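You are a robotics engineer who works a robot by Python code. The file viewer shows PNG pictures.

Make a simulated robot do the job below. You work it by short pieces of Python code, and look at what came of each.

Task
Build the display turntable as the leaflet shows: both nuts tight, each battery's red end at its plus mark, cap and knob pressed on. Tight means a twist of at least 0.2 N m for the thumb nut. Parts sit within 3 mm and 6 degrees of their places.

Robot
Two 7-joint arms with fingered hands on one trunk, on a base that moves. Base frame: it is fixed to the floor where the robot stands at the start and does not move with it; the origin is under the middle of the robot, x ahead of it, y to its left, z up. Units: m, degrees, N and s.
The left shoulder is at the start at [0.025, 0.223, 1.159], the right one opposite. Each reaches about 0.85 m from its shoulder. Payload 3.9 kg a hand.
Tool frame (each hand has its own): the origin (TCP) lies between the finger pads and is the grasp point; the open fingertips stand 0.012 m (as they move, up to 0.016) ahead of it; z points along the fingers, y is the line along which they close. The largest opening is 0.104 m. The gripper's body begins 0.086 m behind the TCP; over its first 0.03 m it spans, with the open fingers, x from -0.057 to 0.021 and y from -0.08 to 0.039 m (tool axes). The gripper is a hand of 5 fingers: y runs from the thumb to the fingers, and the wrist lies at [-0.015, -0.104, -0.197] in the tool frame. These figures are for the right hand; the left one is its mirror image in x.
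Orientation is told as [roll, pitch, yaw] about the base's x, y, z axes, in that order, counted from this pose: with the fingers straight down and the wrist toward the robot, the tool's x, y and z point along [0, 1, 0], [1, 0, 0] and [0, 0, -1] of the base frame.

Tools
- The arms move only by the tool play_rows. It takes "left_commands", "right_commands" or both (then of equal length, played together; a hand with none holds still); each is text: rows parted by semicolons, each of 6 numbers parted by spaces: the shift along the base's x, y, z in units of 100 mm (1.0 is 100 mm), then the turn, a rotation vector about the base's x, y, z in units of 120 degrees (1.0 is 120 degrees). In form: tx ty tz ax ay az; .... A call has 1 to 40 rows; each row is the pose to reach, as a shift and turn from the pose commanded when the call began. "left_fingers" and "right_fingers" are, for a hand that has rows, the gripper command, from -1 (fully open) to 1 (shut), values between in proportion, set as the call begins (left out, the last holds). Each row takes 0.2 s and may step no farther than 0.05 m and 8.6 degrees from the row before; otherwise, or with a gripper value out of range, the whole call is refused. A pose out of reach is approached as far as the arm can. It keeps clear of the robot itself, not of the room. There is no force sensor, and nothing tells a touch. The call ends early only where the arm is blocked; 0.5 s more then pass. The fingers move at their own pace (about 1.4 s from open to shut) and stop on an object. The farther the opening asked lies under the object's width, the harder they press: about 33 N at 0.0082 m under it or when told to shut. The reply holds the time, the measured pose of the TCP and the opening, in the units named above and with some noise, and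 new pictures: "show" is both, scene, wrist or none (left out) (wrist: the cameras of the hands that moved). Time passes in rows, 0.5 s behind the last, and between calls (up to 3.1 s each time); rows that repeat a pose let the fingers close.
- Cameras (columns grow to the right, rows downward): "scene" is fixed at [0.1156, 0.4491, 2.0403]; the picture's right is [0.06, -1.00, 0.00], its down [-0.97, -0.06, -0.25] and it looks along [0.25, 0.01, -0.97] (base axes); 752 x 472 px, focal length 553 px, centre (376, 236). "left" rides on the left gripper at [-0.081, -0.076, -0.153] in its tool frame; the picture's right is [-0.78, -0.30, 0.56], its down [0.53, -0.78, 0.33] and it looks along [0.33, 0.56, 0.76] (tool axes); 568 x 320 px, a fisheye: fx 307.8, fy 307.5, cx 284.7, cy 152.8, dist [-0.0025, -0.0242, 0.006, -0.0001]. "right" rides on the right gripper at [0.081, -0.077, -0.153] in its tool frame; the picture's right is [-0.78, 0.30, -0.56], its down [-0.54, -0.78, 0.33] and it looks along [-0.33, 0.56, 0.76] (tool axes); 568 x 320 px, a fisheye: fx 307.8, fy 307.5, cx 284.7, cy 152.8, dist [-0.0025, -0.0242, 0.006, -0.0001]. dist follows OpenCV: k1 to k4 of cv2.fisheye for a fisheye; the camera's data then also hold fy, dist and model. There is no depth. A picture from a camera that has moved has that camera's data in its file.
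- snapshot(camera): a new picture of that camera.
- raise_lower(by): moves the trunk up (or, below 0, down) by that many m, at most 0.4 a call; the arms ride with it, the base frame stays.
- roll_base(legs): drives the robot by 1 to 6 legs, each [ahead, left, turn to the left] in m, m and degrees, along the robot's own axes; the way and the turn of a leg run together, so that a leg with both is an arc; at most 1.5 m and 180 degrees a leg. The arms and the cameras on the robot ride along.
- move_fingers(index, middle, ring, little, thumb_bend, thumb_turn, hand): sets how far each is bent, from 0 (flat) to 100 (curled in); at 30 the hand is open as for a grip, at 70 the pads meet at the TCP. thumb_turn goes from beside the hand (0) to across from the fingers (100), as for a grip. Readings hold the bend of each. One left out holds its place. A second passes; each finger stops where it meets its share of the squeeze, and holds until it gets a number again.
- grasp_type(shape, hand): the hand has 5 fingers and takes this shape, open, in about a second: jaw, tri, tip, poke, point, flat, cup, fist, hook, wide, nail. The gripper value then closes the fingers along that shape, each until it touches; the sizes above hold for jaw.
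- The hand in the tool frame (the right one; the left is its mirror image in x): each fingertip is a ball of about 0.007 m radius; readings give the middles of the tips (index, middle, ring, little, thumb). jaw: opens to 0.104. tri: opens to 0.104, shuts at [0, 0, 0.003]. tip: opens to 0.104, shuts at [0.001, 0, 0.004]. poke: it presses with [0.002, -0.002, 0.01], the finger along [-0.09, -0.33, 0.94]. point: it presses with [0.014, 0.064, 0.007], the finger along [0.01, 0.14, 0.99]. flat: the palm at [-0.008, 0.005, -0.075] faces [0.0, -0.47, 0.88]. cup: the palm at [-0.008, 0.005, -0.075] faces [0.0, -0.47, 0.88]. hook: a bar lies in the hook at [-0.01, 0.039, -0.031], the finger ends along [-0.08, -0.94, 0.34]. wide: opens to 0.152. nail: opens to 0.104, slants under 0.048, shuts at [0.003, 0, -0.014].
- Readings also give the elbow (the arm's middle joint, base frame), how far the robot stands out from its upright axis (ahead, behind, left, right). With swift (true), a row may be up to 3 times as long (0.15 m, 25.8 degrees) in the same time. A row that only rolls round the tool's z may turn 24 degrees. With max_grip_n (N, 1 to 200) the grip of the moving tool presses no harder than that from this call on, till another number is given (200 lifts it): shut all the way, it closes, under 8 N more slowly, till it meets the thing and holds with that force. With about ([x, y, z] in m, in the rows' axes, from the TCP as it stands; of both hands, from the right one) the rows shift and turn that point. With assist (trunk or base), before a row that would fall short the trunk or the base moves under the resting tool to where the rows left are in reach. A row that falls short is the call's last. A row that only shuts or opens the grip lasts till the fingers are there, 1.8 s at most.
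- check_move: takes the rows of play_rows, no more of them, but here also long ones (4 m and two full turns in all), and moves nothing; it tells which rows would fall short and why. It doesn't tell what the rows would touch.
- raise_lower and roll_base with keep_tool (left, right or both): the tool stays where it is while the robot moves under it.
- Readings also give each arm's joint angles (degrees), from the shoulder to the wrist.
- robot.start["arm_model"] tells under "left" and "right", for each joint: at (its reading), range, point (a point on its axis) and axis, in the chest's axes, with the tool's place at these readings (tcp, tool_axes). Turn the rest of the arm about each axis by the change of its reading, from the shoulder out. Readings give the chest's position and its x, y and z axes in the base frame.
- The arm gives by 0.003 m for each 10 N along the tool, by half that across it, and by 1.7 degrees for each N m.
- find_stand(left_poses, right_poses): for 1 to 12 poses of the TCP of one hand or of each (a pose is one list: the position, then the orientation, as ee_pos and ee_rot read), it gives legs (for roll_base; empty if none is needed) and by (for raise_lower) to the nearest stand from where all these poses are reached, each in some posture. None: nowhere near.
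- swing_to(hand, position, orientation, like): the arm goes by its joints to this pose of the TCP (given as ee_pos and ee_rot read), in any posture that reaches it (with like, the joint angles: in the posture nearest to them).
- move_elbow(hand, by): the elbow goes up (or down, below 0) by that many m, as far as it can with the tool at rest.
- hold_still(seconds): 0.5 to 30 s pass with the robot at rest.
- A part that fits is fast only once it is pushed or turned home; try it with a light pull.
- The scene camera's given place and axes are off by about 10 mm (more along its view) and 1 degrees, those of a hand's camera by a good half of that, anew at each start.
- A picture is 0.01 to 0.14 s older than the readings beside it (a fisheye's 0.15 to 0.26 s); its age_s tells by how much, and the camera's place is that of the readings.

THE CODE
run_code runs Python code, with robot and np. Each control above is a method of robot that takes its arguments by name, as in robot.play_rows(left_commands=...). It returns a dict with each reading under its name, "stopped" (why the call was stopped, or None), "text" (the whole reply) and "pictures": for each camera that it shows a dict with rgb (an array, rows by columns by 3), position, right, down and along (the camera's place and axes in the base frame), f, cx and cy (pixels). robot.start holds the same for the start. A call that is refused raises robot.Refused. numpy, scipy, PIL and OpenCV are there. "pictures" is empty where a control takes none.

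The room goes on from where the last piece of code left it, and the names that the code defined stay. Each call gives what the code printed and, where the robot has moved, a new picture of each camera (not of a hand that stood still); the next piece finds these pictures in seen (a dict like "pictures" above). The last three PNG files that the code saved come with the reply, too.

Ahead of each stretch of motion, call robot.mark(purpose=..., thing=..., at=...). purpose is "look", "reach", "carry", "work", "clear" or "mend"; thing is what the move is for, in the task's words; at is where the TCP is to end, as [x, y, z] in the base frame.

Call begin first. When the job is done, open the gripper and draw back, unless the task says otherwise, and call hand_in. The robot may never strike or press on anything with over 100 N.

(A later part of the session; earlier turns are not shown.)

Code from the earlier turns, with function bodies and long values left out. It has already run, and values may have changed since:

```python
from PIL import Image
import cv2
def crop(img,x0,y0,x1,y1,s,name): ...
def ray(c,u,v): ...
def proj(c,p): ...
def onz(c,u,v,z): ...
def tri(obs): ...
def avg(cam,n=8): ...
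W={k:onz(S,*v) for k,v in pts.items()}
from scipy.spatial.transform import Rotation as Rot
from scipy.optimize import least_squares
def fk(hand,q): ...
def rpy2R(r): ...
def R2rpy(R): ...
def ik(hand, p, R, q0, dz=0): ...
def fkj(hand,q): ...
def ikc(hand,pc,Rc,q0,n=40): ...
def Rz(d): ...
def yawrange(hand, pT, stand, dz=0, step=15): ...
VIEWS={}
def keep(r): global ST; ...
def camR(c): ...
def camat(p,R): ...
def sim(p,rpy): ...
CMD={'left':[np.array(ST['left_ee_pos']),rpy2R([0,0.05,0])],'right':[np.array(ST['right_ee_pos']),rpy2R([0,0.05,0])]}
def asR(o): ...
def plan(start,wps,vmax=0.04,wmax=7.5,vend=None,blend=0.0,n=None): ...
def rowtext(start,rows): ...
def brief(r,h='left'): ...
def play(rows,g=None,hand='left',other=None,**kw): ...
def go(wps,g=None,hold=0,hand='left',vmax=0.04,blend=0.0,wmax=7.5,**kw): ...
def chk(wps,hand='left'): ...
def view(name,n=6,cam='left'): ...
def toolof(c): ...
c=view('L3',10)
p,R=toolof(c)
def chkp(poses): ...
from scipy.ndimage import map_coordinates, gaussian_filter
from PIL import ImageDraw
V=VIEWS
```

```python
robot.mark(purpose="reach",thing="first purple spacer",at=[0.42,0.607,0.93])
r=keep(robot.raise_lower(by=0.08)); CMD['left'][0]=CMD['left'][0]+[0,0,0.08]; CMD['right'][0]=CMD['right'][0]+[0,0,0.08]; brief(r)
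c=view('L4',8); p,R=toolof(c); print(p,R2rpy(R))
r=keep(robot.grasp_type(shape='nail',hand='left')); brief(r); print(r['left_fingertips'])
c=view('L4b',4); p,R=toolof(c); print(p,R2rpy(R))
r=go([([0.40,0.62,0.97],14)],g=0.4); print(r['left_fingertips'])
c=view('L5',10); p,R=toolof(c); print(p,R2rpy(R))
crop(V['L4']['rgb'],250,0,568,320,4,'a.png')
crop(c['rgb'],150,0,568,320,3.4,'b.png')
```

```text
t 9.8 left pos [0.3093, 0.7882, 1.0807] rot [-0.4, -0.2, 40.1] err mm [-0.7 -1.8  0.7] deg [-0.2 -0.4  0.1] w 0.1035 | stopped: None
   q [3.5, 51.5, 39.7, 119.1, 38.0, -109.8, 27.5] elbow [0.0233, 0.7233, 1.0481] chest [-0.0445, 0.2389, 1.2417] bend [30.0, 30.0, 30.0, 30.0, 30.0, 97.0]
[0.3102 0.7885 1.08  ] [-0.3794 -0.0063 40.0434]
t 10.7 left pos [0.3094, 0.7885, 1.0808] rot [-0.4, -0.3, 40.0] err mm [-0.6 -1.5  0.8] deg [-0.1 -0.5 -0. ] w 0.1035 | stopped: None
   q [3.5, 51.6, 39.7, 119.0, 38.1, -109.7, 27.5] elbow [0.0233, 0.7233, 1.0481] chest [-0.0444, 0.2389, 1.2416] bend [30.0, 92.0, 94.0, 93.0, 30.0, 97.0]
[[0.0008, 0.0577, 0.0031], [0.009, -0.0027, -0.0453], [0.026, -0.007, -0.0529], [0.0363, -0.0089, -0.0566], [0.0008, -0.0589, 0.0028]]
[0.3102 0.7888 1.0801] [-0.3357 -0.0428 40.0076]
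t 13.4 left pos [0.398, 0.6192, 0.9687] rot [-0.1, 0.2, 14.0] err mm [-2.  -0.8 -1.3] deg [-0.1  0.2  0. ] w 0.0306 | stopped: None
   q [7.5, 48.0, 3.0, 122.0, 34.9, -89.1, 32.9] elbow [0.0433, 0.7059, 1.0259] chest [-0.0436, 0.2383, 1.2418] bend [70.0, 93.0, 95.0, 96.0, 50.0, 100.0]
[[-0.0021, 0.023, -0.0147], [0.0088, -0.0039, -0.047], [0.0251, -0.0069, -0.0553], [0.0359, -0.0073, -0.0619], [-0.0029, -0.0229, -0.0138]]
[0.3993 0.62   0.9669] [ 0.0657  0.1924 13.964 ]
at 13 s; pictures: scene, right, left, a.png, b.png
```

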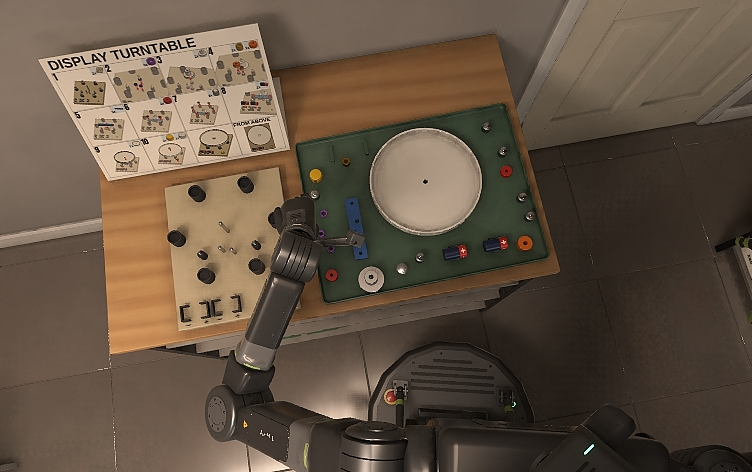

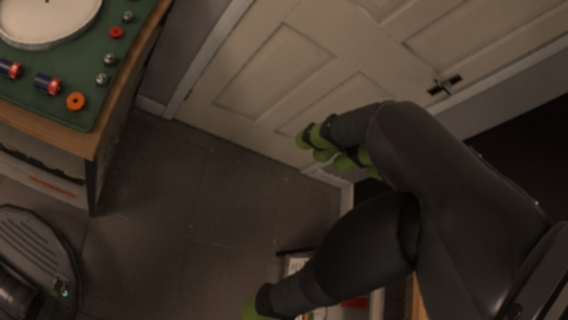

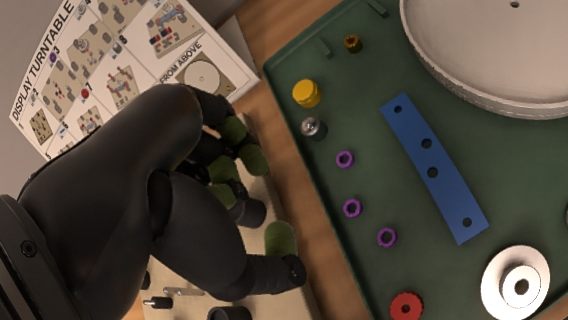

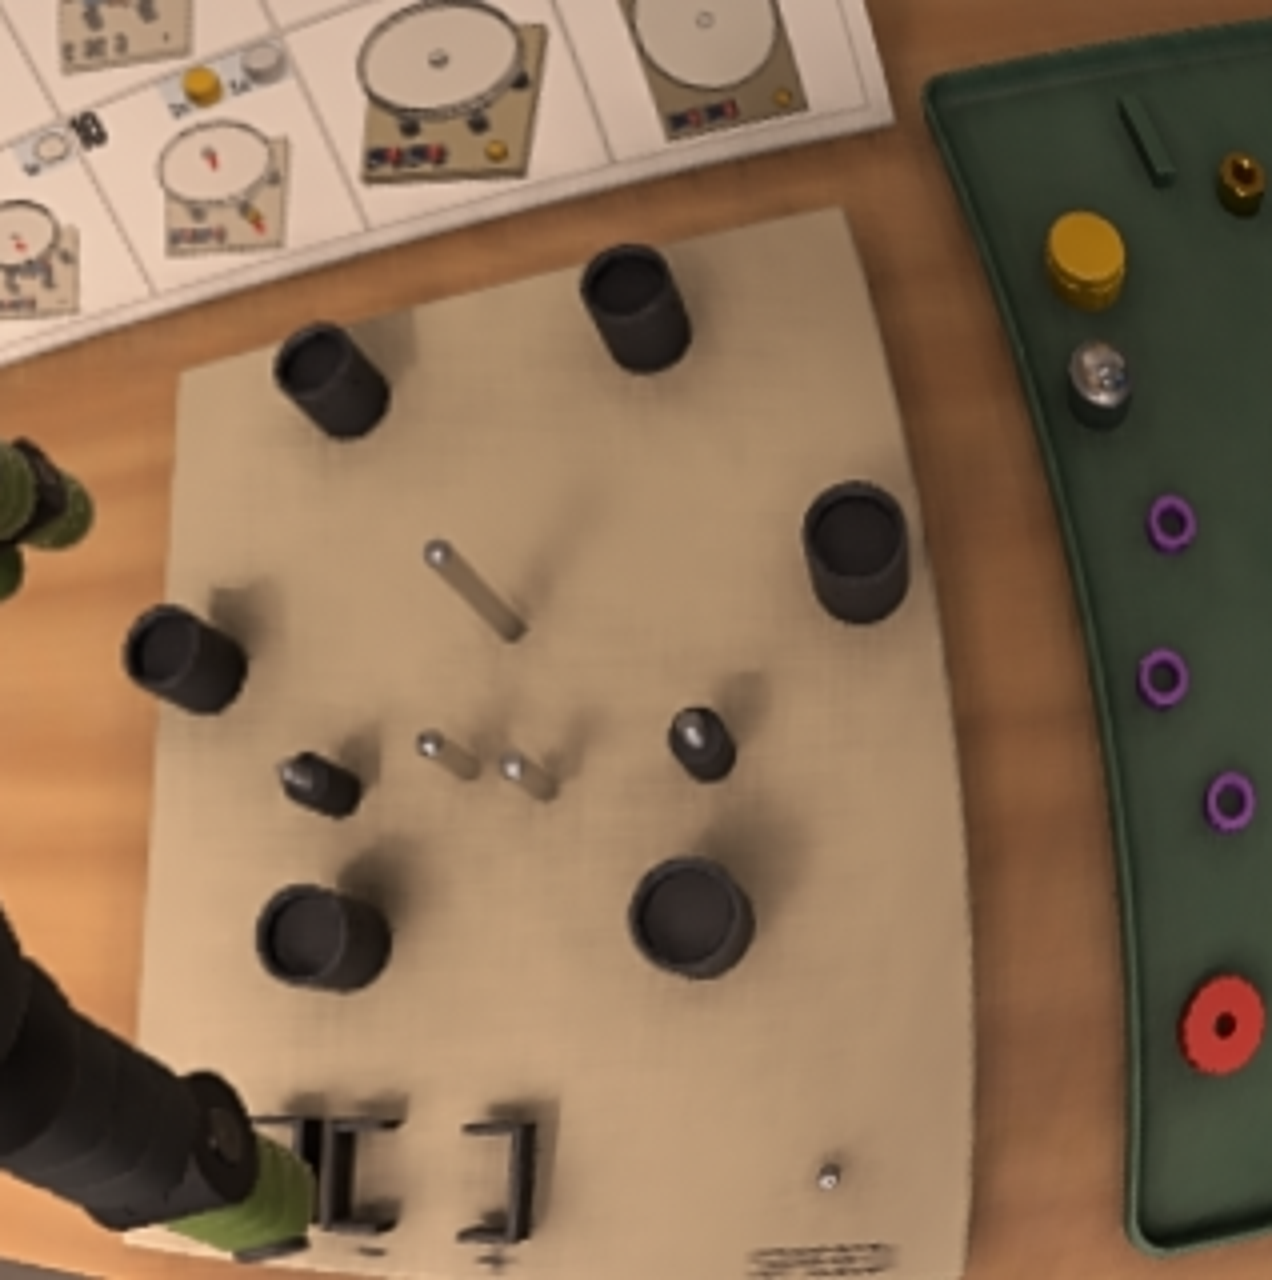

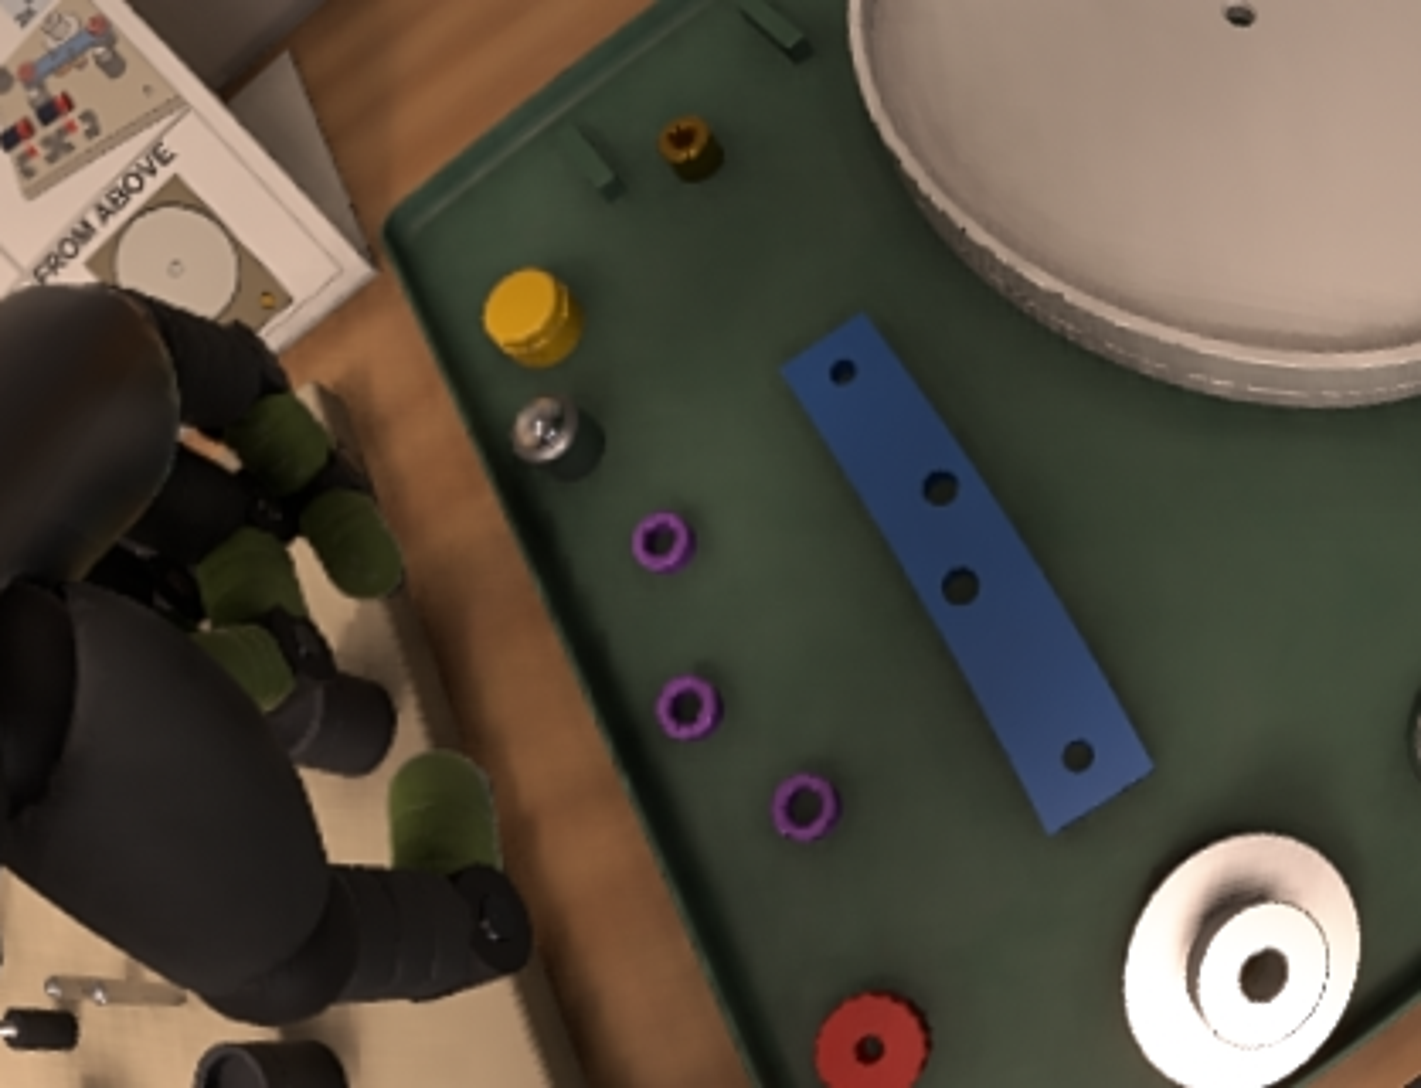

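```python
def cv_(d,x0,y0,s): return {k:(x0+v[0]/s-0.5,y0+v[1]/s-0.5) for k,v in d.items()}
OBS={}
OBS['L0']=cv_(dict(platter=(851,319),nutR=(1043,131),orange=(1247,273),h1=(691,516),h2=(726,558),h3=(734,595),h4=(778,651),wheel=(822,719),brass=(632,415)),0,0,2.5)
OBS['L1']={**cv_(dict(h1=(497,307),h2=(623,395),h3=(665,483),h4=(819,603),wheel=(1044,711),nutL=(709,931),sp1=(351,516),sp2=(423,670),sp3=(571,729),brass=(263,93),knob=(127,307)),310,70,6),
 **cv_(dict(leafBR=(731,300),baseBR=(724,361),knobpin=(933,740),baseFR=(1030,738),cupBR=(648,453),cupR=(778,498),platter=(1126,105)),0,0,2.5)}
OBS['L2']=cv_(dict(baseBL=(287,966),baseBR=(1147,1086),leafBR=(1258,978),cupBL=(437,1046),cupBR=(843,1115)),250,0,4.5)
OBS['L3']=cv_(dict(baseBR=(815,43),baseBL=(70,268),cupBL=(202,228),cupBR=(560,120),cupR=(846,388),cupFL=(163,899),cupFR=(640,871),shaft=(317,416),pinL=(318,660),pinR=(418,681),knobpin=(826,1212),sp1=(1228,393),sp2=(1232,576),knob=(1104,83)),250,0,4)
OBS['L4']=cv_(dict(baseBR=(840,207),baseBL=(180,372),leafBR=(892,122),cupBL=(320,365),cupBR=(629,286),cupR=(855,533),cupL=(168,654),cupFL=(303,936),cupFR=(686,912),shaft=(437,553),pinL=(429,744),pinR=(512,768),knobpin=(828,1178),sp1=(1171,522),sp2=(1163,677),sp3=(1230,800),nutL=(1225,1025),knob=(1086,250),brass=(1241,173)),250,0,4)
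OBS['L5']=cv_(dict(leafBR=(378,271),baseBR=(312,382),knob=(524,308),brass=(686,137),sp1=(662,541),sp2=(688,707),sp3=(805,807),nutL=(871,1048),h1=(842,372),h2=(940,487),h3=(960,586),h4=(1078,756),wheel=(1264,975),platter=(1240,14)),150,0,3.4)
OBS['S2']={**cv_(dict(baseBL=(75,165),baseBR=(642,60),baseFR=(750,765),cupBL=(224,182),cupBR=(470,138),cupR=(623,318),cupL=(121,411),cupFL=(271,600),cupFR=(527,553),shaft=(352,343),pinL=(349,465),pinR=(408,472),knobpin=(646,705)),150,155,5),
 **cv_(dict(knob=(128,398),brass=(280,331),sp1=(168,593),sp2=(155,692),sp3=(204,767),nutL=(208,901),h1=(309,542),h2=(334,630),h3=(324,685),h4=(352,792),wheel=(405,910),platter=(677,432),nutR=(1082,379),orange=(1176,740)),290,95,5)}
def mk(c,Rm,pos):
    d=dict(c); d['position']=pos; d['right'],d['down'],d['along']=Rm.T; return d
def rv2R(v): return cv2.Rodrigues(np.asarray(v,float))[0]
def corr(c,m,v=None):
    # m: mount correction (mm, deg) in camera axes; v: per-view correction (mm, deg) about TCP-ish in base axes
    R0=camR(c); Rm=R0@rv2R(np.radians(m[3:6])); pos=c['position']+R0@(np.asarray(m[:3])/1000)
    if v is not None:
        Q=rv2R(np.radians(v[3:6])); tcp=toolof(c)[0]; pos=tcp+Q@(pos-tcp)+np.asarray(v[:3])/1000; Rm=Q@Rm
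    return mk(c,Rm,pos)
names=sorted({k for o in OBS.values() for k in o}); vn=[k for k in OBS if k[0]=='L']
X0=np.array([tri([(V[v],*OBS[v][n]) for v in OBS if n in OBS[v]])[0] for n in names])
def unpack(x): return x[:6],x[6:12],x[12:12+6*len(vn)].reshape(-1,6),x[12+6*len(vn):].reshape(-1,3)/1000
def res(x,sv,det=False):
    m,ms,vv,X=unpack(x); out=[];D={}
    for v in OBS:
        c=corr(V[v],ms) if v[0]=='S' else corr(V[v],m,vv[vn.index(v)])
        idx=[names.index(n) for n in OBS[v]]
        e=proj(c,X[idx])-np.array(list(OBS[v].values())); out.append(e.ravel()/0.3); D[v]=e
    out+= [m[:3]/4,m[3:]/0.6,ms[:3]/12,ms[3:]/1,(vv[:,:3]/sv[0]).ravel(),(vv[:,3:]/sv[1]).ravel()]
    return D if det else np.concatenate(out)
for sv in [(0.02,0.005),(0.8,0.12)]:
    s=least_squares(res,np.r_[np.zeros(12+6*len(vn)),X0.ravel()*1000],args=(sv,),loss='soft_l1')
    m,ms,vv,X=unpack(s.x); D=res(s.x,sv,True)
    print('cost',s.cost,'mount',m,'scene',ms); print({v:np.sqrt((e**2).mean()).round(2) for v,e in D.items()}); print(vv.round(2))
for n,x in zip(names,X): print(n,x)
for v in vn:
    p,R=toolof(V[v]); st=V[v]['st']; print(v,((np.array(st['left_ee_pos'])-p)*1000).round(1),np.degrees(Rot.from_matrix(rpy2R(st['left_ee_rot'])@R.T).as_rotvec()).round(2))
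```

```text
cost 135.53384112280605 mount [ 4.2177  2.9856  7.1649 -0.4871 -0.5968  0.5903] scene [-3.5096 -0.7582 -5.5621 -0.1382 -0.9853 -0.1801]
{'L0': np.float64(0.52), 'L1': np.float64(0.58), 'L2': np.float64(1.03), 'L3': np.float64(0.3), 'L4': np.float64(0.6), 'L5': np.float64(0.29), 'S2': np.float64(0.28)}
[[-0.   -0.   -0.   -0.    0.    0.  ]
 [ 0.    0.01  0.    0.   -0.    0.  ]
 [-0.    0.    0.    0.    0.    0.  ]
 [-0.    0.01  0.   -0.   -0.    0.  ]
 [ 0.   -0.01 -0.   -0.    0.   -0.  ]
 [-0.   -0.01  0.   -0.   -0.   -0.  ]]
cost 54.84662819792705 mount [ 2.6444  2.4506  4.1241 -0.1213 -0.3241  0.45  ] scene [ -4.9446   1.3088 -12.4948   0.0321  -0.7817  -0.0556]
{'L0': np.float64(0.12), 'L1': np.float64(0.34), 'L2': np.float64(0.24), 'L3': np.float64(0.18), 'L4': np.float64(0.33), 'L5': np.float64(0.11), 'S2': np.float64(0.19)}
[[-0.42 -0.25 -0.3  -0.02  0.03  0.02]
 [ 0.85  1.73 -0.03  0.07  0.02  0.01]
 [ 0.17  0.87 -0.11  0.09 -0.04  0.06]
 [-0.34 -0.05  0.41 -0.18  0.01  0.01]
 [-0.01 -0.51 -1.44  0.03  0.01 -0.1 ]
 [-0.04 -0.95  1.6   0.01 -0.02  0.01]]
baseBL [0.4962 0.9675 0.8862]
baseBR [0.5615 0.7194 0.8834]
baseFR [0.2472 0.639  0.8794]
brass [0.5878 0.5678 0.8782]
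cupBL [0.4833 0.8872 0.9153]
cupBR [0.5107 0.7836 0.9131]
cupFL [0.3004 0.8419 0.9146]
cupFR [0.3288 0.7389 0.9036]
cupL [0.3789 0.9206 0.9073]
cupR [0.4324 0.7076 0.9135]
h1 [0.4879 0.5479 0.8748]
h2 [0.4478 0.5336 0.8736]
h3 [0.4217 0.5363 0.8746]
h4 [0.3747 0.5203 0.8745]
knob [0.5492 0.6337 0.8814]
knobpin [0.2687 0.6847 0.8913]
leafBR [0.6146 0.7    0.8653]
nutL [0.3223 0.5792 0.877 ]
nutR [0.5846 0.2036 0.8757]
orange [0.4183 0.1628 0.877 ]
pinL [0.3603 0.8167 0.9174]
pinR [0.357  0.7894 0.9219]
platter [0.5498 0.3857 0.8733]
shaft [0.4045 0.8119 0.9497]
sp1 [0.4613 0.6089 0.8727]
sp2 [0.4148 0.6108 0.8727]
sp3 [0.3823 0.5861 0.8727]
wheel [0.3181 0.4932 0.9067]
L0 [0.6 0.  0.1] [ 0. -0.  0.]
L1 [ 0.9 -0.3  1.5] [ 0.08 -0.06  0.07]
L2 [-1.6  1.3  1.8] [ 0.21 -0.19  0.11]
L3 [ 0.2 -0.6  0.9] [-0.04 -0.08  0.02]
L4 [-0.9 -0.3  0.7] [ 0.11 -0.16  0.06]
L5 [-1.3 -0.8  1.8] [-0.16 -0.03  0.04]
at 13 s; pictures: none, as the robot has not moved
```

```python
MNT=m.copy(); SCN=ms.copy()
def circ(cen,r,n=60,nrm=None):
    a=np.linspace(0,2*np.pi,n,endpoint=False)
    if nrm is None: e1=np.array([1.,0,0]); e2=np.array([0,1.,0])
    else:
        nrm=nrm/np.linalg.norm(nrm); e1=np.cross(nrm,[0.3,0.5,0.81]); e1/=np.linalg.norm(e1); e2=np.cross(nrm,e1)
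    return np.asarray(cen)+r*(np.cos(a)[:,None]*e1+np.sin(a)[:,None]*e2)
def show(c,box,s,curves=(),pts=(),name='a.png',gamma=1.0,ret=False):
    x0,y0,x1,y1=[int(b) for b in box]
    im=c['rgb'] if gamma==1 else (255*(c['rgb']/255.)**gamma).astype(np.uint8)
    im=Image.fromarray(im).crop((x0,y0,x1,y1)).resize((int((x1-x0)*s),int((y1-y0)*s)),Image.BICUBIC); d=ImageDraw.Draw(im)
    f=lambda u:((u[0]+.5-x0)*s,(u[1]+.5-y0)*s)
    for cu in curves:
        col=(0,255,255)
        if isinstance(cu,tuple): cu,col=cu
        u=proj(c,cu) if np.shape(cu)[1]==3 else cu
        for q in u:
            x,y=f(q); d.ellipse([x-1,y-1,x+1,y+1],fill=col)
    for p in pts:
        col=(255,255,0)
        if isinstance(p,tuple): p,col=p
        x,y=f(proj(c,p) if len(p)==3 else p); d.line([x-5,y,x+5,y],fill=col); d.line([x,y-5,x,y+5],fill=col)
    if ret: return im
    im.save(name)
def tipcurves(c0,cc,r=0.007,which=(0,4)):
    p,R=toolof(c0); out=[]
    for i in which:
        t=p+R@np.array(c0['st']['left_fingertips'][i]); out.append(circ(t,r,40,t-cc['position']))
    return out
ims=[]
for v,box in [('L5',(215,120,335,300)),('L4b',(225,100,345,320))]:
    c0=V[v]; cc=corr(c0,MNT)
    ims.append(show(cc,box,5.5,tipcurves(c0,cc)+[(proj(c0,x),(255,0,0)) for x in tipcurves(c0,c0)],gamma=0.6,ret=True))
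def hcat(ims,name='a.png'):
    W_=sum(i.width for i in ims); H_=max(i.height for i in ims); o=Image.new('RGB',(W_,H_)); x=0
    for i in ims: o.paste(i,(x,0)); x+=i.width
    o.save(name)
hcat(ims)
```

```text
at 13 s; pictures: a.png
```

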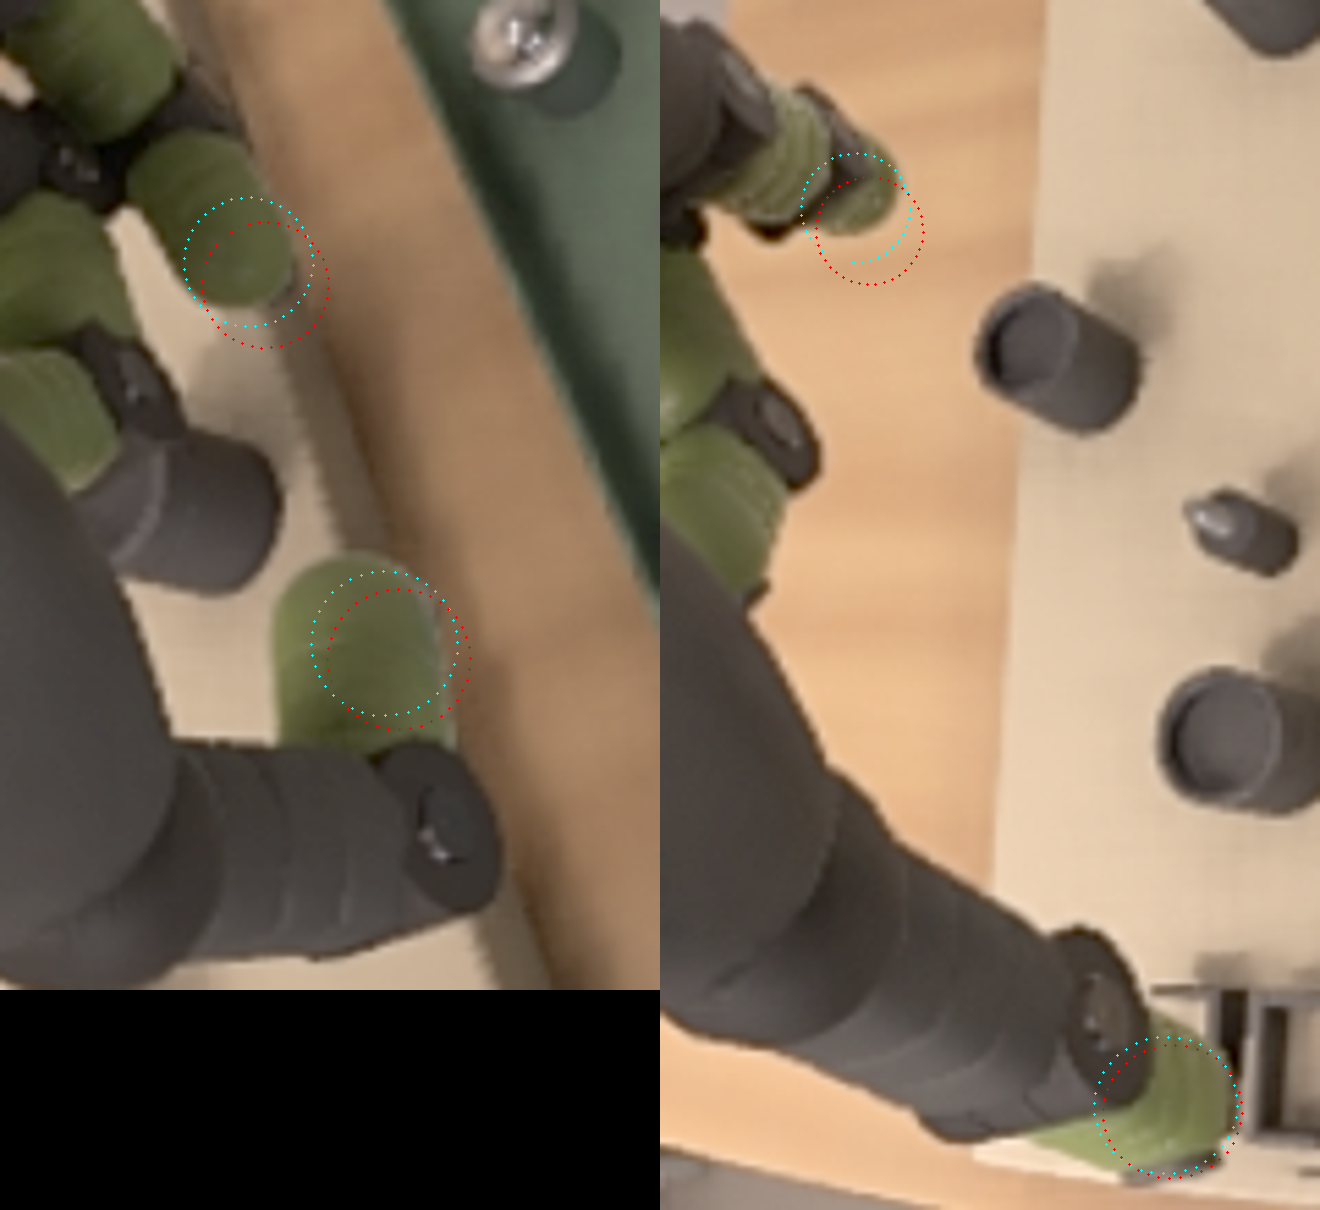

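```python
PAR={}; PRI={}; CURV=[]; VC={}; MASK={}
def setp(**k):
    PAR.update({a:float(b) for a,b in k.items()})
def add(obj,kind,views=None,**k): CURV.append(dict(obj=obj,kind=kind,views=views,**k))
def cyl(obj,r,z0,z1,ri=None,top='all',bottom=True,sides=True,xy=None):
    x,y=(xy or obj)+'_x',(xy or obj)+'_y'
    if top: add(obj,'circle',x=x,y=y,z=z1,r=r,part=top)
    if ri: add(obj,'circle',x=x,y=y,z=z1,r=ri,part='all',sr=0.6)
    if bottom: add(obj,'circle',x=x,y=y,z=z0,r=r,part='near')
    if sides: add(obj,'sides',x=x,y=y,r=r,z0=z0,z1=z1)
def camv(v):
    c=V[v]
    if v[0]=='S': return corr(c,SCN)
    if v[0]=='R': return corr(c,MNTR,None)
    return corr(c,MNT,VC.get(v))
MNTR=np.zeros(6)
def samples(cu,c):
    """returns list of (paramname, coef Nx3), tangents Nx3"""
    cp=c['position']*1000; k=cu['kind']; E=np.eye(3)
    if k in('circle','sides','dome'):
        x,y,r=PAR[cu['x']],PAR[cu['y']],PAR[cu['r']]
        az=np.arctan2(cp[1]-y,cp[0]-x); dh=np.hypot(cp[0]-x,cp[1]-y); al=np.arccos(min(r/dh,1.))
        zz=PAR[cu['z']] if 'z' in cu else PAR[cu['z1']]
        sc=c['f']/np.linalg.norm(cp-[x,y,zz])
    if k=='circle':
        lo,hi={'all':(0,2*np.pi),'near':(az-al,az+al),'far':(az+al,az+2*np.pi-al)}[cu['part']]
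        n=int(np.clip((hi-lo)*r*sc/1.5,0,120))
        if n<3: return None
        a=lo+(np.arange(n)+.5)/n*(hi-lo); d=np.c_[np.cos(a),np.sin(a),0*a]; o=np.ones((n,1))
        return [(cu['x'],o*E[0]),(cu['y'],o*E[1]),(cu['z'],o*E[2]),(cu['r'],d)],np.c_[-d[:,1],d[:,0],0*a]
    if k=='sides':
        n=int(abs(PAR[cu['z1']]-PAR[cu['z0']])*sc*dh/np.linalg.norm(cp-[x,y,zz])/1.5)
        if n<2 or al<0.3: return None
        s=np.tile((np.arange(n)+.5)/n,2)[:,None]; a=np.repeat([az-al,az+al],n); d=np.c_[np.cos(a),np.sin(a),0*a]; o=np.ones((2*n,1))
        return [(cu['x'],o*E[0]),(cu['y'],o*E[1]),(cu['z0'],(1-s)*E[2]),(cu['z1'],s*E[2]),(cu['r'],d)],o*E[2]
    if k=='dome':
        vd=np.array([x,y,zz])-cp; vd/=np.linalg.norm(vd); e1=np.cross(vd,E[2]); e1/=np.linalg.norm(e1); e2=np.cross(e1,vd)
        n=max(4,int(np.pi*r*sc/1.5)); a=(np.arange(n)+.5)/n*np.pi; d=np.cos(a)[:,None]*e1+np.sin(a)[:,None]*e2; o=np.ones((n,1))
        return [(cu['x'],o*E[0]),(cu['y'],o*E[1]),(cu['z'],o*E[2]),(cu['r'],d)],np.cross(d,vd)
    if k=='line':
        A=np.array([PAR[q] for q in cu['a']]);B=np.array([PAR[q] for q in cu['b']])
        n=int(np.clip(np.linalg.norm(A-B)*c['f']/np.linalg.norm(cp-(A+B)/2)/3,4,60)); s=(0.06+0.88*(np.arange(n)+.5)/n)[:,None]
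        return [(q,(1-s)*E[i]) for i,q in enumerate(cu['a'])]+[(q,s*E[i]) for i,q in enumerate(cu['b'])],np.ones((n,1))*(B-A)/np.linalg.norm(B-A)
def evalp(co): return sum(PAR[n]*m for n,m in co)/1000
_IM={}
def imf(v):
    if v not in _IM or _IM[v][0] is not V[v]['rgb']: _IM[v]=(V[v]['rgb'],255*(V[v]['rgb']/255.)**0.8)
    return _IM[v][1]
def edges(v,u,nr,rng_,thr=4.0):
    im=imf(v); t=np.arange(-rng_-1,rng_+1.01,0.25); tg=np.c_[-nr[:,1],nr[:,0]]
    pr=0
    for o in(-0.7,0,0.7):
        q=u[:,None,:]+t[None,:,None]*nr[:,None,:]+o*tg[:,None,:]
        pr=pr+np.stack([map_coordinates(im[:,:,k],[q[...,1],q[...,0]],order=1,mode='nearest') for k in range(3)],-1)/3
    pr=gaussian_filter(pr,(0,1.6,0),mode='nearest'); g=np.linalg.norm(np.gradient(pr,0.25,axis=1),axis=2)/np.sqrt(3)
    pk=np.zeros_like(g,bool); pk[:,1:-1]=(g[:,1:-1]>=g[:,:-2])&(g[:,1:-1]>g[:,2:]); pk&=(np.abs(t)<=rng_)[None]
    sc=np.where(pk,g*np.exp(-0.5*(t/(rng_*0.8))**2),0); i=np.clip(sc.argmax(1),1,len(t)-2); j=np.arange(len(u))
    a,b,c_=g[j,i-1],g[j,i],g[j,i+1]; off=t[i]+0.25*np.clip(0.5*(a-c_)/np.minimum(a-2*b+c_,-1e-9),-1,1)
    return off,(sc.max(1)>0)&(b>thr),b
GONE={}
def active(cu,v):
    if cu['views'] is not None and v not in cu['views']: return False
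    if cu['obj'] in GONE and v in list(V)[GONE[cu['obj']]:]: return False
    return True
def handmask(v):
    if v in MASK: return MASK[v]
    mm=np.zeros(V[v]['rgb'].shape[:2],np.uint8)
    if v[0]=='L':
        cv2.fillPoly(mm,[np.array([(0,190),(20,190),(60,155),(150,80),(195,80),(235,105),(235,200),(255,250),(215,305),(150,260),(130,320),(0,320)],np.int32)],1)
        st=V[v]['st']; T=np.array(st['left_fingertips']); c=corr(camat([0,0,0],np.eye(3)),MNT); U=proj(c,T)
        for i in range(4): cv2.line(mm,(215,115),tuple(U[i].astype(int).tolist()),1,36)
        cv2.line(mm,(230,275),tuple(U[4].astype(int).tolist()),1,44)
        if st['left_shape']=='nail' and st['left_gripper_width']<0.05:
            cv2.line(mm,(230,280),(292,272),1,40); cv2.line(mm,(286,272),tuple(U[4].astype(int).tolist()),1,40)
    MASK[v]=mm; return mm
def collect(v,rng_,objs=None,usemask=True):
    c=camv(v); out=[]; H,W_=V[v]['rgb'].shape[:2]
    for cu in CURV:
        if objs is not None and cu['obj'] not in objs: continue
        if not active(cu,v): continue
        s=samples(cu,c)
        if s is None: continue
        co,tg=s; P=evalp(co); u=proj(c,P); t2=proj(c,P+tg*1e-4)-u; t2/=np.linalg.norm(t2,axis=1)[:,None]+1e-12; nr=np.c_[t2[:,1],-t2[:,0]]
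        ok=(u[:,0]>3)&(u[:,0]<W_-4)&(u[:,1]>3)&(u[:,1]<H-4)&((P-c['position'])@c['along']>0.03)
        if usemask: ok[ok]&=handmask(v)[u[ok,1].round().astype(int),u[ok,0].round().astype(int)]==0
        if ok.sum()<2: continue
        off,good,g=edges(v,u[ok],nr[ok],rng_*cu.get('sr',1),cu.get('thr',4.0)); idx=np.where(ok)[0][good]
        if len(idx)<2: continue
        out.append(dict(cu=cu,co=[(n,m[idx]) for n,m in co],nr=nr[idx],tg=u[idx]+off[good,None]*nr[idx],w=np.clip(g[good]/20,0.3,1)*cu.get('w',1)))
    return out
TIPOBS=[]
SV=np.array([0.8]*3+[0.12]*3)
def solve(views,free=None,fv=None,mount=False,scene=False,rngs=(3,2,1.5),objs=None,sig=0.5,usemask=True,quiet=False):
    global MNT,SCN
    fv=[v for v in (views if fv is None else fv) if v[0]=='L']
    for v in fv: VC.setdefault(v,np.zeros(6))
    for rg in rngs:
        D={v:collect(v,rg*(0.6 if v[0]=='S' and rg>2 else 1),objs,usemask) for v in views}
        used=sorted({n for v in D for d in D[v] for n,_ in d['co']})
        fr=[n for n in used if (free is None or (free(n) if callable(free) else n in free))]
        ix={n:i for i,n in enumerate(fr)}; N=len(fr); iv={v:N+6*i for i,v in enumerate(fv)}; N+=6*len(fv); im_=N; N+=6*mount; is_=N; N+=6*scene
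        for it in range(4):
            H=np.zeros((N,N)); b=np.zeros(N); stat={}
            for v in views:
                if not D[v]: continue
                c=camv(v); P=np.concatenate([evalp(d['co']) for d in D[v]]); nr=np.concatenate([d['nr'] for d in D[v]]); tg=np.concatenate([d['tg'] for d in D[v]]); w=np.concatenate([d['w'] for d in D[v]])
                f=lambda cc,PP:(proj(cc,PP)*nr).sum(1)
                r0=f(c,P); e=r0-(tg*nr).sum(1); J=np.zeros((len(e),N))
                G=np.stack([(f(c,P+1e-5*E)-r0)*100 for E in np.eye(3)],1); k=0
                for d in D[v]:
                    n_=len(d['w'])
                    for n,m_ in d['co']:
                        if n in ix: J[k:k+n_,ix[n]]+=(G[k:k+n_]*m_).sum(1)
                    k+=n_
                for i,E in enumerate(np.eye(6)*0.01):
                    if v in iv: J[:,iv[v]+i]=(f(corr(V[v],MNT,VC[v]+E),P)-r0)*100
                    if mount and v[0]=='L': J[:,im_+i]=(f(corr(V[v],MNT+E,VC.get(v)),P)-r0)*100
                    if scene and v[0]=='S': J[:,is_+i]=(f(corr(V[v],SCN+E),P)-r0)*100
                ww=w/sig**2/(1+(e/0.4)**2); H+=J.T@(J*ww[:,None]); b-=J.T@(e*ww); stat[v]=(len(e),round(float(np.median(np.abs(e))),2))
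            for n in fr:
                mu,sd=PRI.get(n,(PAR[n],5.)); H[ix[n],ix[n]]+=1/sd**2; b[ix[n]]+=(mu-PAR[n])/sd**2
            for v in fv:
                i=iv[v]+np.arange(6); H[i,i]+=1/SV**2; b[i]-=VC[v]/SV**2
            if mount:
                sd=np.array([4]*3+[.6]*3); i=im_+np.arange(6); H[i,i]+=1/sd**2; b[i]-=MNT/sd**2
                c0=camat([0,0,0],np.eye(3))
                for T,u,s_ in TIPOBS:
                    u0=proj(corr(c0,MNT),T); J=np.stack([(proj(corr(c0,MNT+E),T)-u0)*100 for E in np.eye(6)*.01],1)
                    H[np.ix_(i,i)]+=J.T@J/s_**2; b[i]-=J.T@(u0-u)/s_**2
            if scene:
                sd=np.array([12]*3+[1.]*3); i=is_+np.arange(6); H[i,i]+=1/sd**2; b[i]-=SCN/sd**2
            dx=np.linalg.solve(H,b)
            for n in fr: PAR[n]+=dx[ix[n]]
            for v in fv: VC[v]=VC[v]+dx[iv[v]:iv[v]+6]
            if mount: MNT=MNT+dx[im_:im_+6]
            if scene: SCN=SCN+dx[is_:is_+6]
    sd=np.sqrt(np.diag(np.linalg.inv(H)))
    if not quiet: print(stat)
    return {n:sd[ix[n]] for n in fr}
def overlay(v,box,s,objs=None,name='a.png',gamma=0.8,ret=False,extra=(),pts=()):
    c=camv(v); cs=[]
    for cu in CURV:
        if (objs is None or cu['obj'] in objs) and active(cu,v):
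            sm=samples(cu,c)
            if sm: 
                P=evalp(sm[0]); P=P[(P-c['position'])@c['along']>0.02]
                if len(P): cs.append(P)
    return show(c,box,s,cs+list(extra),pts,name,gamma,ret)
XP=dict(zip(names,X*1000)); 
for i,v in enumerate(vn): VC[v]=vv[i].copy()
setp(zt=867,zb=880,cup_r=16,cup_ri=12.5,cup_z=913,sp_r=8,sp_ri=4.7,sp_z=873,post_r=9,post_z=907,pin_r=3.7,pin_z=914,shaft_z=946,nut_r=13,nut_ri=3,nut_z=877,knob_r=13,knob_z=883,bar_z=874,hE_r=3.5,hM_r=4.5,
     or_r=16,or_ri=4,or_z=878,br_r=8,br_ri=4,br_z=879,wh_r=26,wh_z=880,hub_r=13,hub_ri=4.3,hub_z=906)
for n,x in XP.items(): setp(**{n+'_x':x[0],n+'_y':x[1]})
for n,px in [('postL',(178,708)),('postR',(650,642))]:
    p=onz(camv('L3'),250+px[0]/4-.5,px[1]/4-.5,.907)*1000; setp(**{n+'_x':p[0],n+'_y':p[1]})
for n in ['cupBL','cupBR','cupR','cupL','cupFL','cupFR']:
    p=onz(camv('L4'),*OBS['L4'][n],.913)*1000; setp(**{n+'_x':p[0],n+'_y':p[1]})
    cyl(n,'cup_r','zb','cup_z',top='far')
for n in ['postL','postR']: cyl(n,'post_r','zb','post_z',top=None)
for n in ['sp1','sp2','sp3']: cyl(n,'sp_r','zt','sp_z',top='far')
for n in ['nutL','nutR']: cyl(n,'nut_r','zt','nut_z',ri='nut_ri',top='far')
cyl('knob','knob_r','zt','knob_z',top='far'); cyl('orange','or_r','zt','or_z',ri='or_ri',top='far')
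cyl('wheel','wh_r','zt','wh_z',top='far'); add('wheel','circle',x='wheel_x',y='wheel_y',z='hub_z',r='hub_ri',part='all')
for n,r_ in [('h1','hE_r'),('h2','hM_r'),('h3','hM_r'),('h4','hE_r')]: add('bar','circle',x=n+'_x',y=n+'_y',z='bar_z',r=r_,part='near',sr=.7); add('bar','circle',x=n+'_x',y=n+'_y',z='bar_z',r=r_,part='far',sr=.7)
p=onz(camv('S2'),178.5,330.5,.88)*1000; setp(baseFL_x=p[0],baseFL_y=p[1])
for a_,b_ in [('baseBL','baseBR'),('baseBR','baseFR'),('baseFL','baseBL')]:
    add('base','line',a=(a_+'_x',a_+'_y','zb'),b=(b_+'_x',b_+'_y','zb'),w=0.3)
overlay('L4',(250,0,568,320),4,name='a.png'); overlay('L5',(250,0,568,320),4,name='b.png')
```

```text
at 13 s; pictures: a.png, b.png
```

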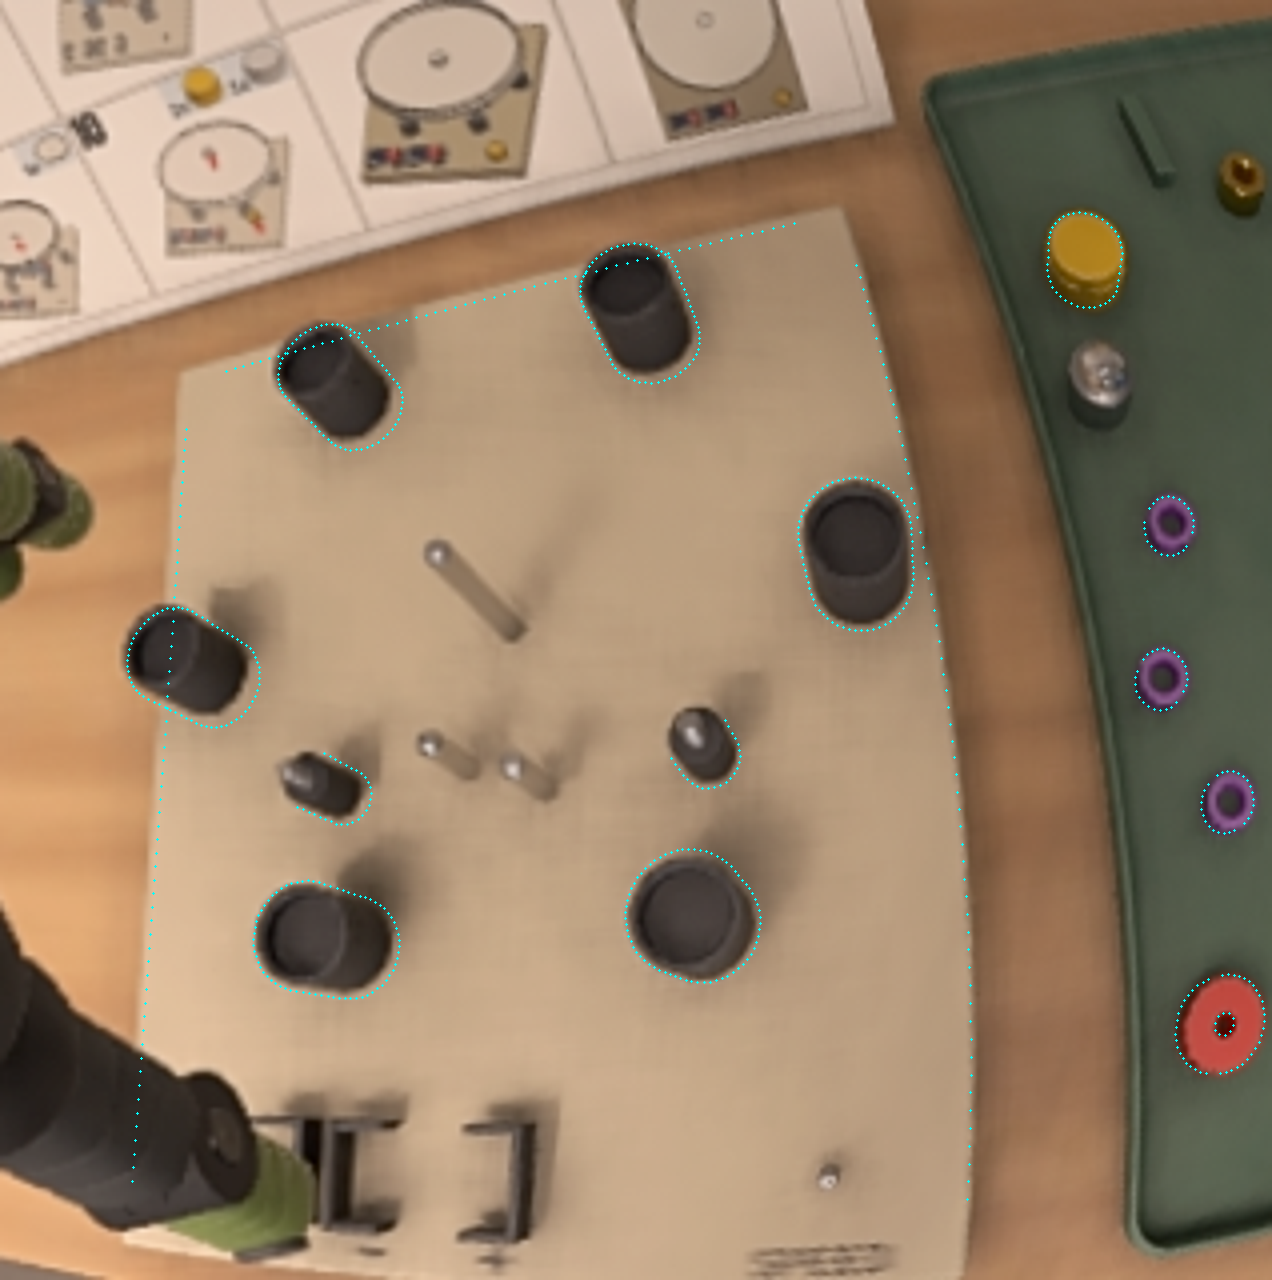

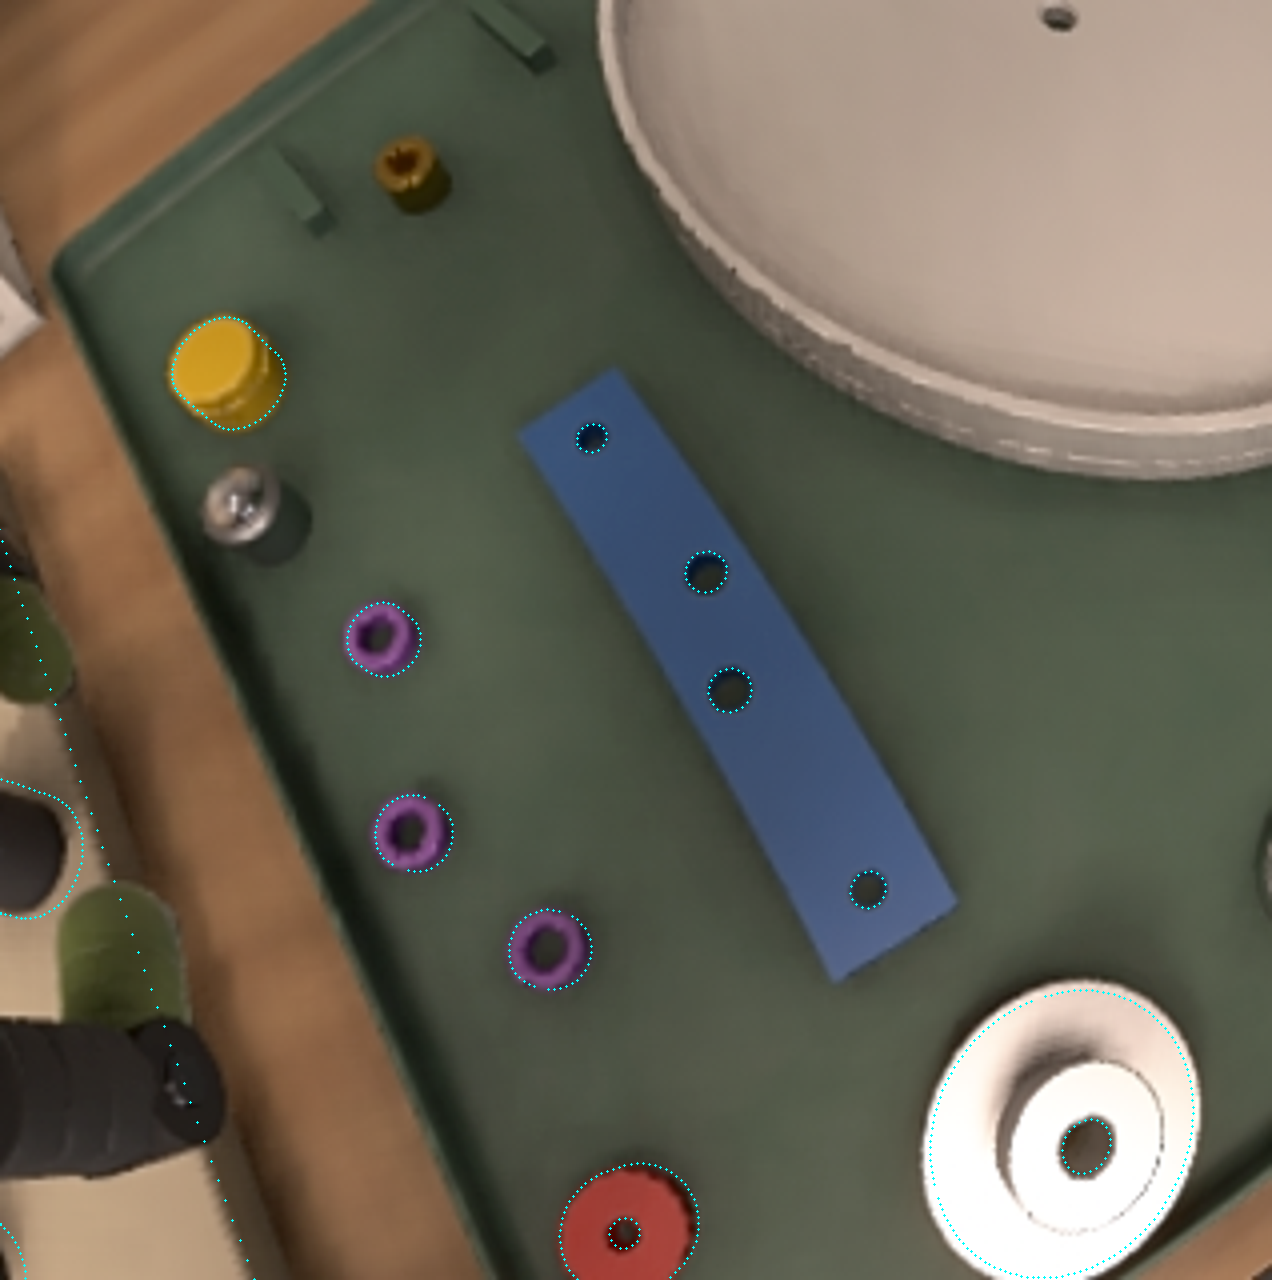

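```python
mm=np.zeros((472,752),np.uint8); mm[:,:296]=1; MASK['S2']=mm
mm=np.zeros((472,752),np.uint8); mm[:,296:]=1; MASK['S0']=mm
T5=np.array(V['L5']['st']['left_fingertips']); T4=np.array(V['L4b']['st']['left_fingertips'])
TIPOBS=[(T5[0],np.array([215+236/5.5-.5,120+252/5.5-.5]),1.5),(T5[4],np.array([215+358/5.5-.5,120+632/5.5-.5]),2.0),
        (T4[0],np.array([225+(850-660)/5.5-.5,100+190/5.5-.5]),2.0),(T4[4],np.array([225+(1165-660)/5.5-.5,100+1103/5.5-.5]),2.0)]
setp(zb=884,cup_r=15,wh_r=27)
ALL=['L0','L1','L2','L3','L4','L5','S0','S2']
sd=solve(ALL,mount=True,scene=True,rngs=(4,3,2,2,1.5))
print('mount',MNT,'scene',SCN)
for v in ALL[:6]: print(v,VC[v].round(2))
print({k:round(v,1) for k,v in PAR.items()})
overlay('L3',(250,0,568,320),4,name='a.png'); overlay('L5',(250,0,568,320),4,name='b.png')
```

```text
{'L0': (280, 0.17), 'L1': (541, 0.16), 'L2': (256, 0.1), 'L3': (739, 0.13), 'L4': (764, 0.14), 'L5': (598, 0.14), 'S0': (337, 0.1), 'S2': (255, 0.11)}
mount [ 4.1603  3.9226  6.1467 -0.0893 -0.4086  0.4881] scene [-4.494  12.0202 -9.8867  0.4799 -0.8336  0.0405]
L0 [-0.33 -0.96 -0.87  0.04  0.05 -0.  ]
L1 [ 0.53  1.48 -0.73  0.04  0.01  0.07]
L2 [ 0.16  1.23  0.02  0.08 -0.01 -0.01]
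L3 [-0.19 -0.24  1.11 -0.06 -0.03  0.02]
L4 [ 0.   -0.56 -1.11  0.04 -0.01 -0.06]
L5 [-0.09 -0.95  1.54 -0.05 -0.    0.01]
{'zt': np.float64(872.6), 'zb': np.float64(882.3), 'cup_r': np.float64(14.6), 'cup_ri': 12.5, 'cup_z': np.float64(913.8), 'sp_r': np.float64(7.9), 'sp_ri': 4.7, 'sp_z': np.float64(872.0), 'post_r': np.float64(7.7), 'post_z': np.float64(905.7), 'pin_r': 3.7, 'pin_z': 914.0, 'shaft_z': 946.0, 'nut_r': np.float64(12.3), 'nut_ri': np.float64(3.3), 'nut_z': np.float64(875.5), 'knob_r': np.float64(13.3), 'knob_z': np.float64(881.4), 'bar_z': np.float64(871.1), 'hE_r': np.float64(3.5), 'hM_r': np.float64(4.5), 'or_r': np.float64(15.8), 'or_ri': np.float64(4.5), 'or_z': np.float64(873.5), 'br_r': 8.0, 'br_ri': 4.0, 'br_z': 879.0, 'wh_r': np.float64(27.7), 'wh_z': np.float64(876.5), 'hub_r': 13.0, 'hub_ri': np.float64(5.0), 'hub_z': np.float64(904.5), 'baseBL_x': np.float64(498.1), 'baseBL_y': np.float64(970.4), 'baseBR_x': np.float64(561.0), 'baseBR_y': np.float64(718.9), 'baseFR_x': np.float64(248.5), 'baseFR_y': np.float64(639.3), 'brass_x': 587.8, 'brass_y': 567.8, 'cupBL_x': np.float64(482.8), 'cupBL_y': np.float64(889.0), 'cupBR_x': np.float64(509.1), 'cupBR_y': np.float64(783.6), 'cupFL_x': np.float64(300.5), 'cupFL_y': np.float64(842.1), 'cupFR_x': np.float64(327.1), 'cupFR_y': np.float64(737.1), 'cupL_x': np.float64(378.2), 'cupL_y': np.float64(918.2), 'cupR_x': np.float64(431.2), 'cupR_y': np.float64(707.8), 'h1_x': np.float64(487.8), 'h1_y': np.float64(548.3), 'h2_x': np.float64(446.8), 'h2_y': np.float64(533.9), 'h3_x': np.float64(421.3), 'h3_y': np.float64(536.7), 'h4_x': np.float64(374.3), 'h4_y': np.float64(520.7), 'knob_x': np.float64(548.0), 'knob_y': np.float64(634.1), 'knobpin_x': 268.7, 'knobpin_y': 684.7, 'leafBR_x': 614.6, 'leafBR_y': 700.0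, 'nutL_x': np.float64(321.7), 'nutL_y': np.float64(579.8), 'nutR_x': np.float64(583.1), 'nutR_y': np.float64(204.3), 'orange_x': np.float64(417.3), 'orange_y': np.float64(163.2), 'pinL_x': 360.3, 'pinL_y': 816.7, 'pinR_x': 357.0, 'pinR_y': 789.4, 'platter_x': 549.8, 'platter_y': 385.7, 'shaft_x': 404.5, 'shaft_y': 811.9, 'sp1_x': np.float64(460.1), 'sp1_y': np.float64(609.2), 'sp2_x': np.float64(413.7), 'sp2_y': np.float64(611.2), 'sp3_x': np.float64(381.4), 'sp3_y': np.float64(586.4), 'wheel_x': np.float64(317.6), 'wheel_y': np.float64(493.7), 'postL_x': np.float64(345.7), 'postL_y': np.float64(858.1), 'postR_x': np.float64(374.2), 'postR_y': np.float64(745.1), 'baseFL_x': np.float64(184.3), 'baseFL_y': np.float64(889.7)}
at 13 s; pictures: a.png, b.png
```

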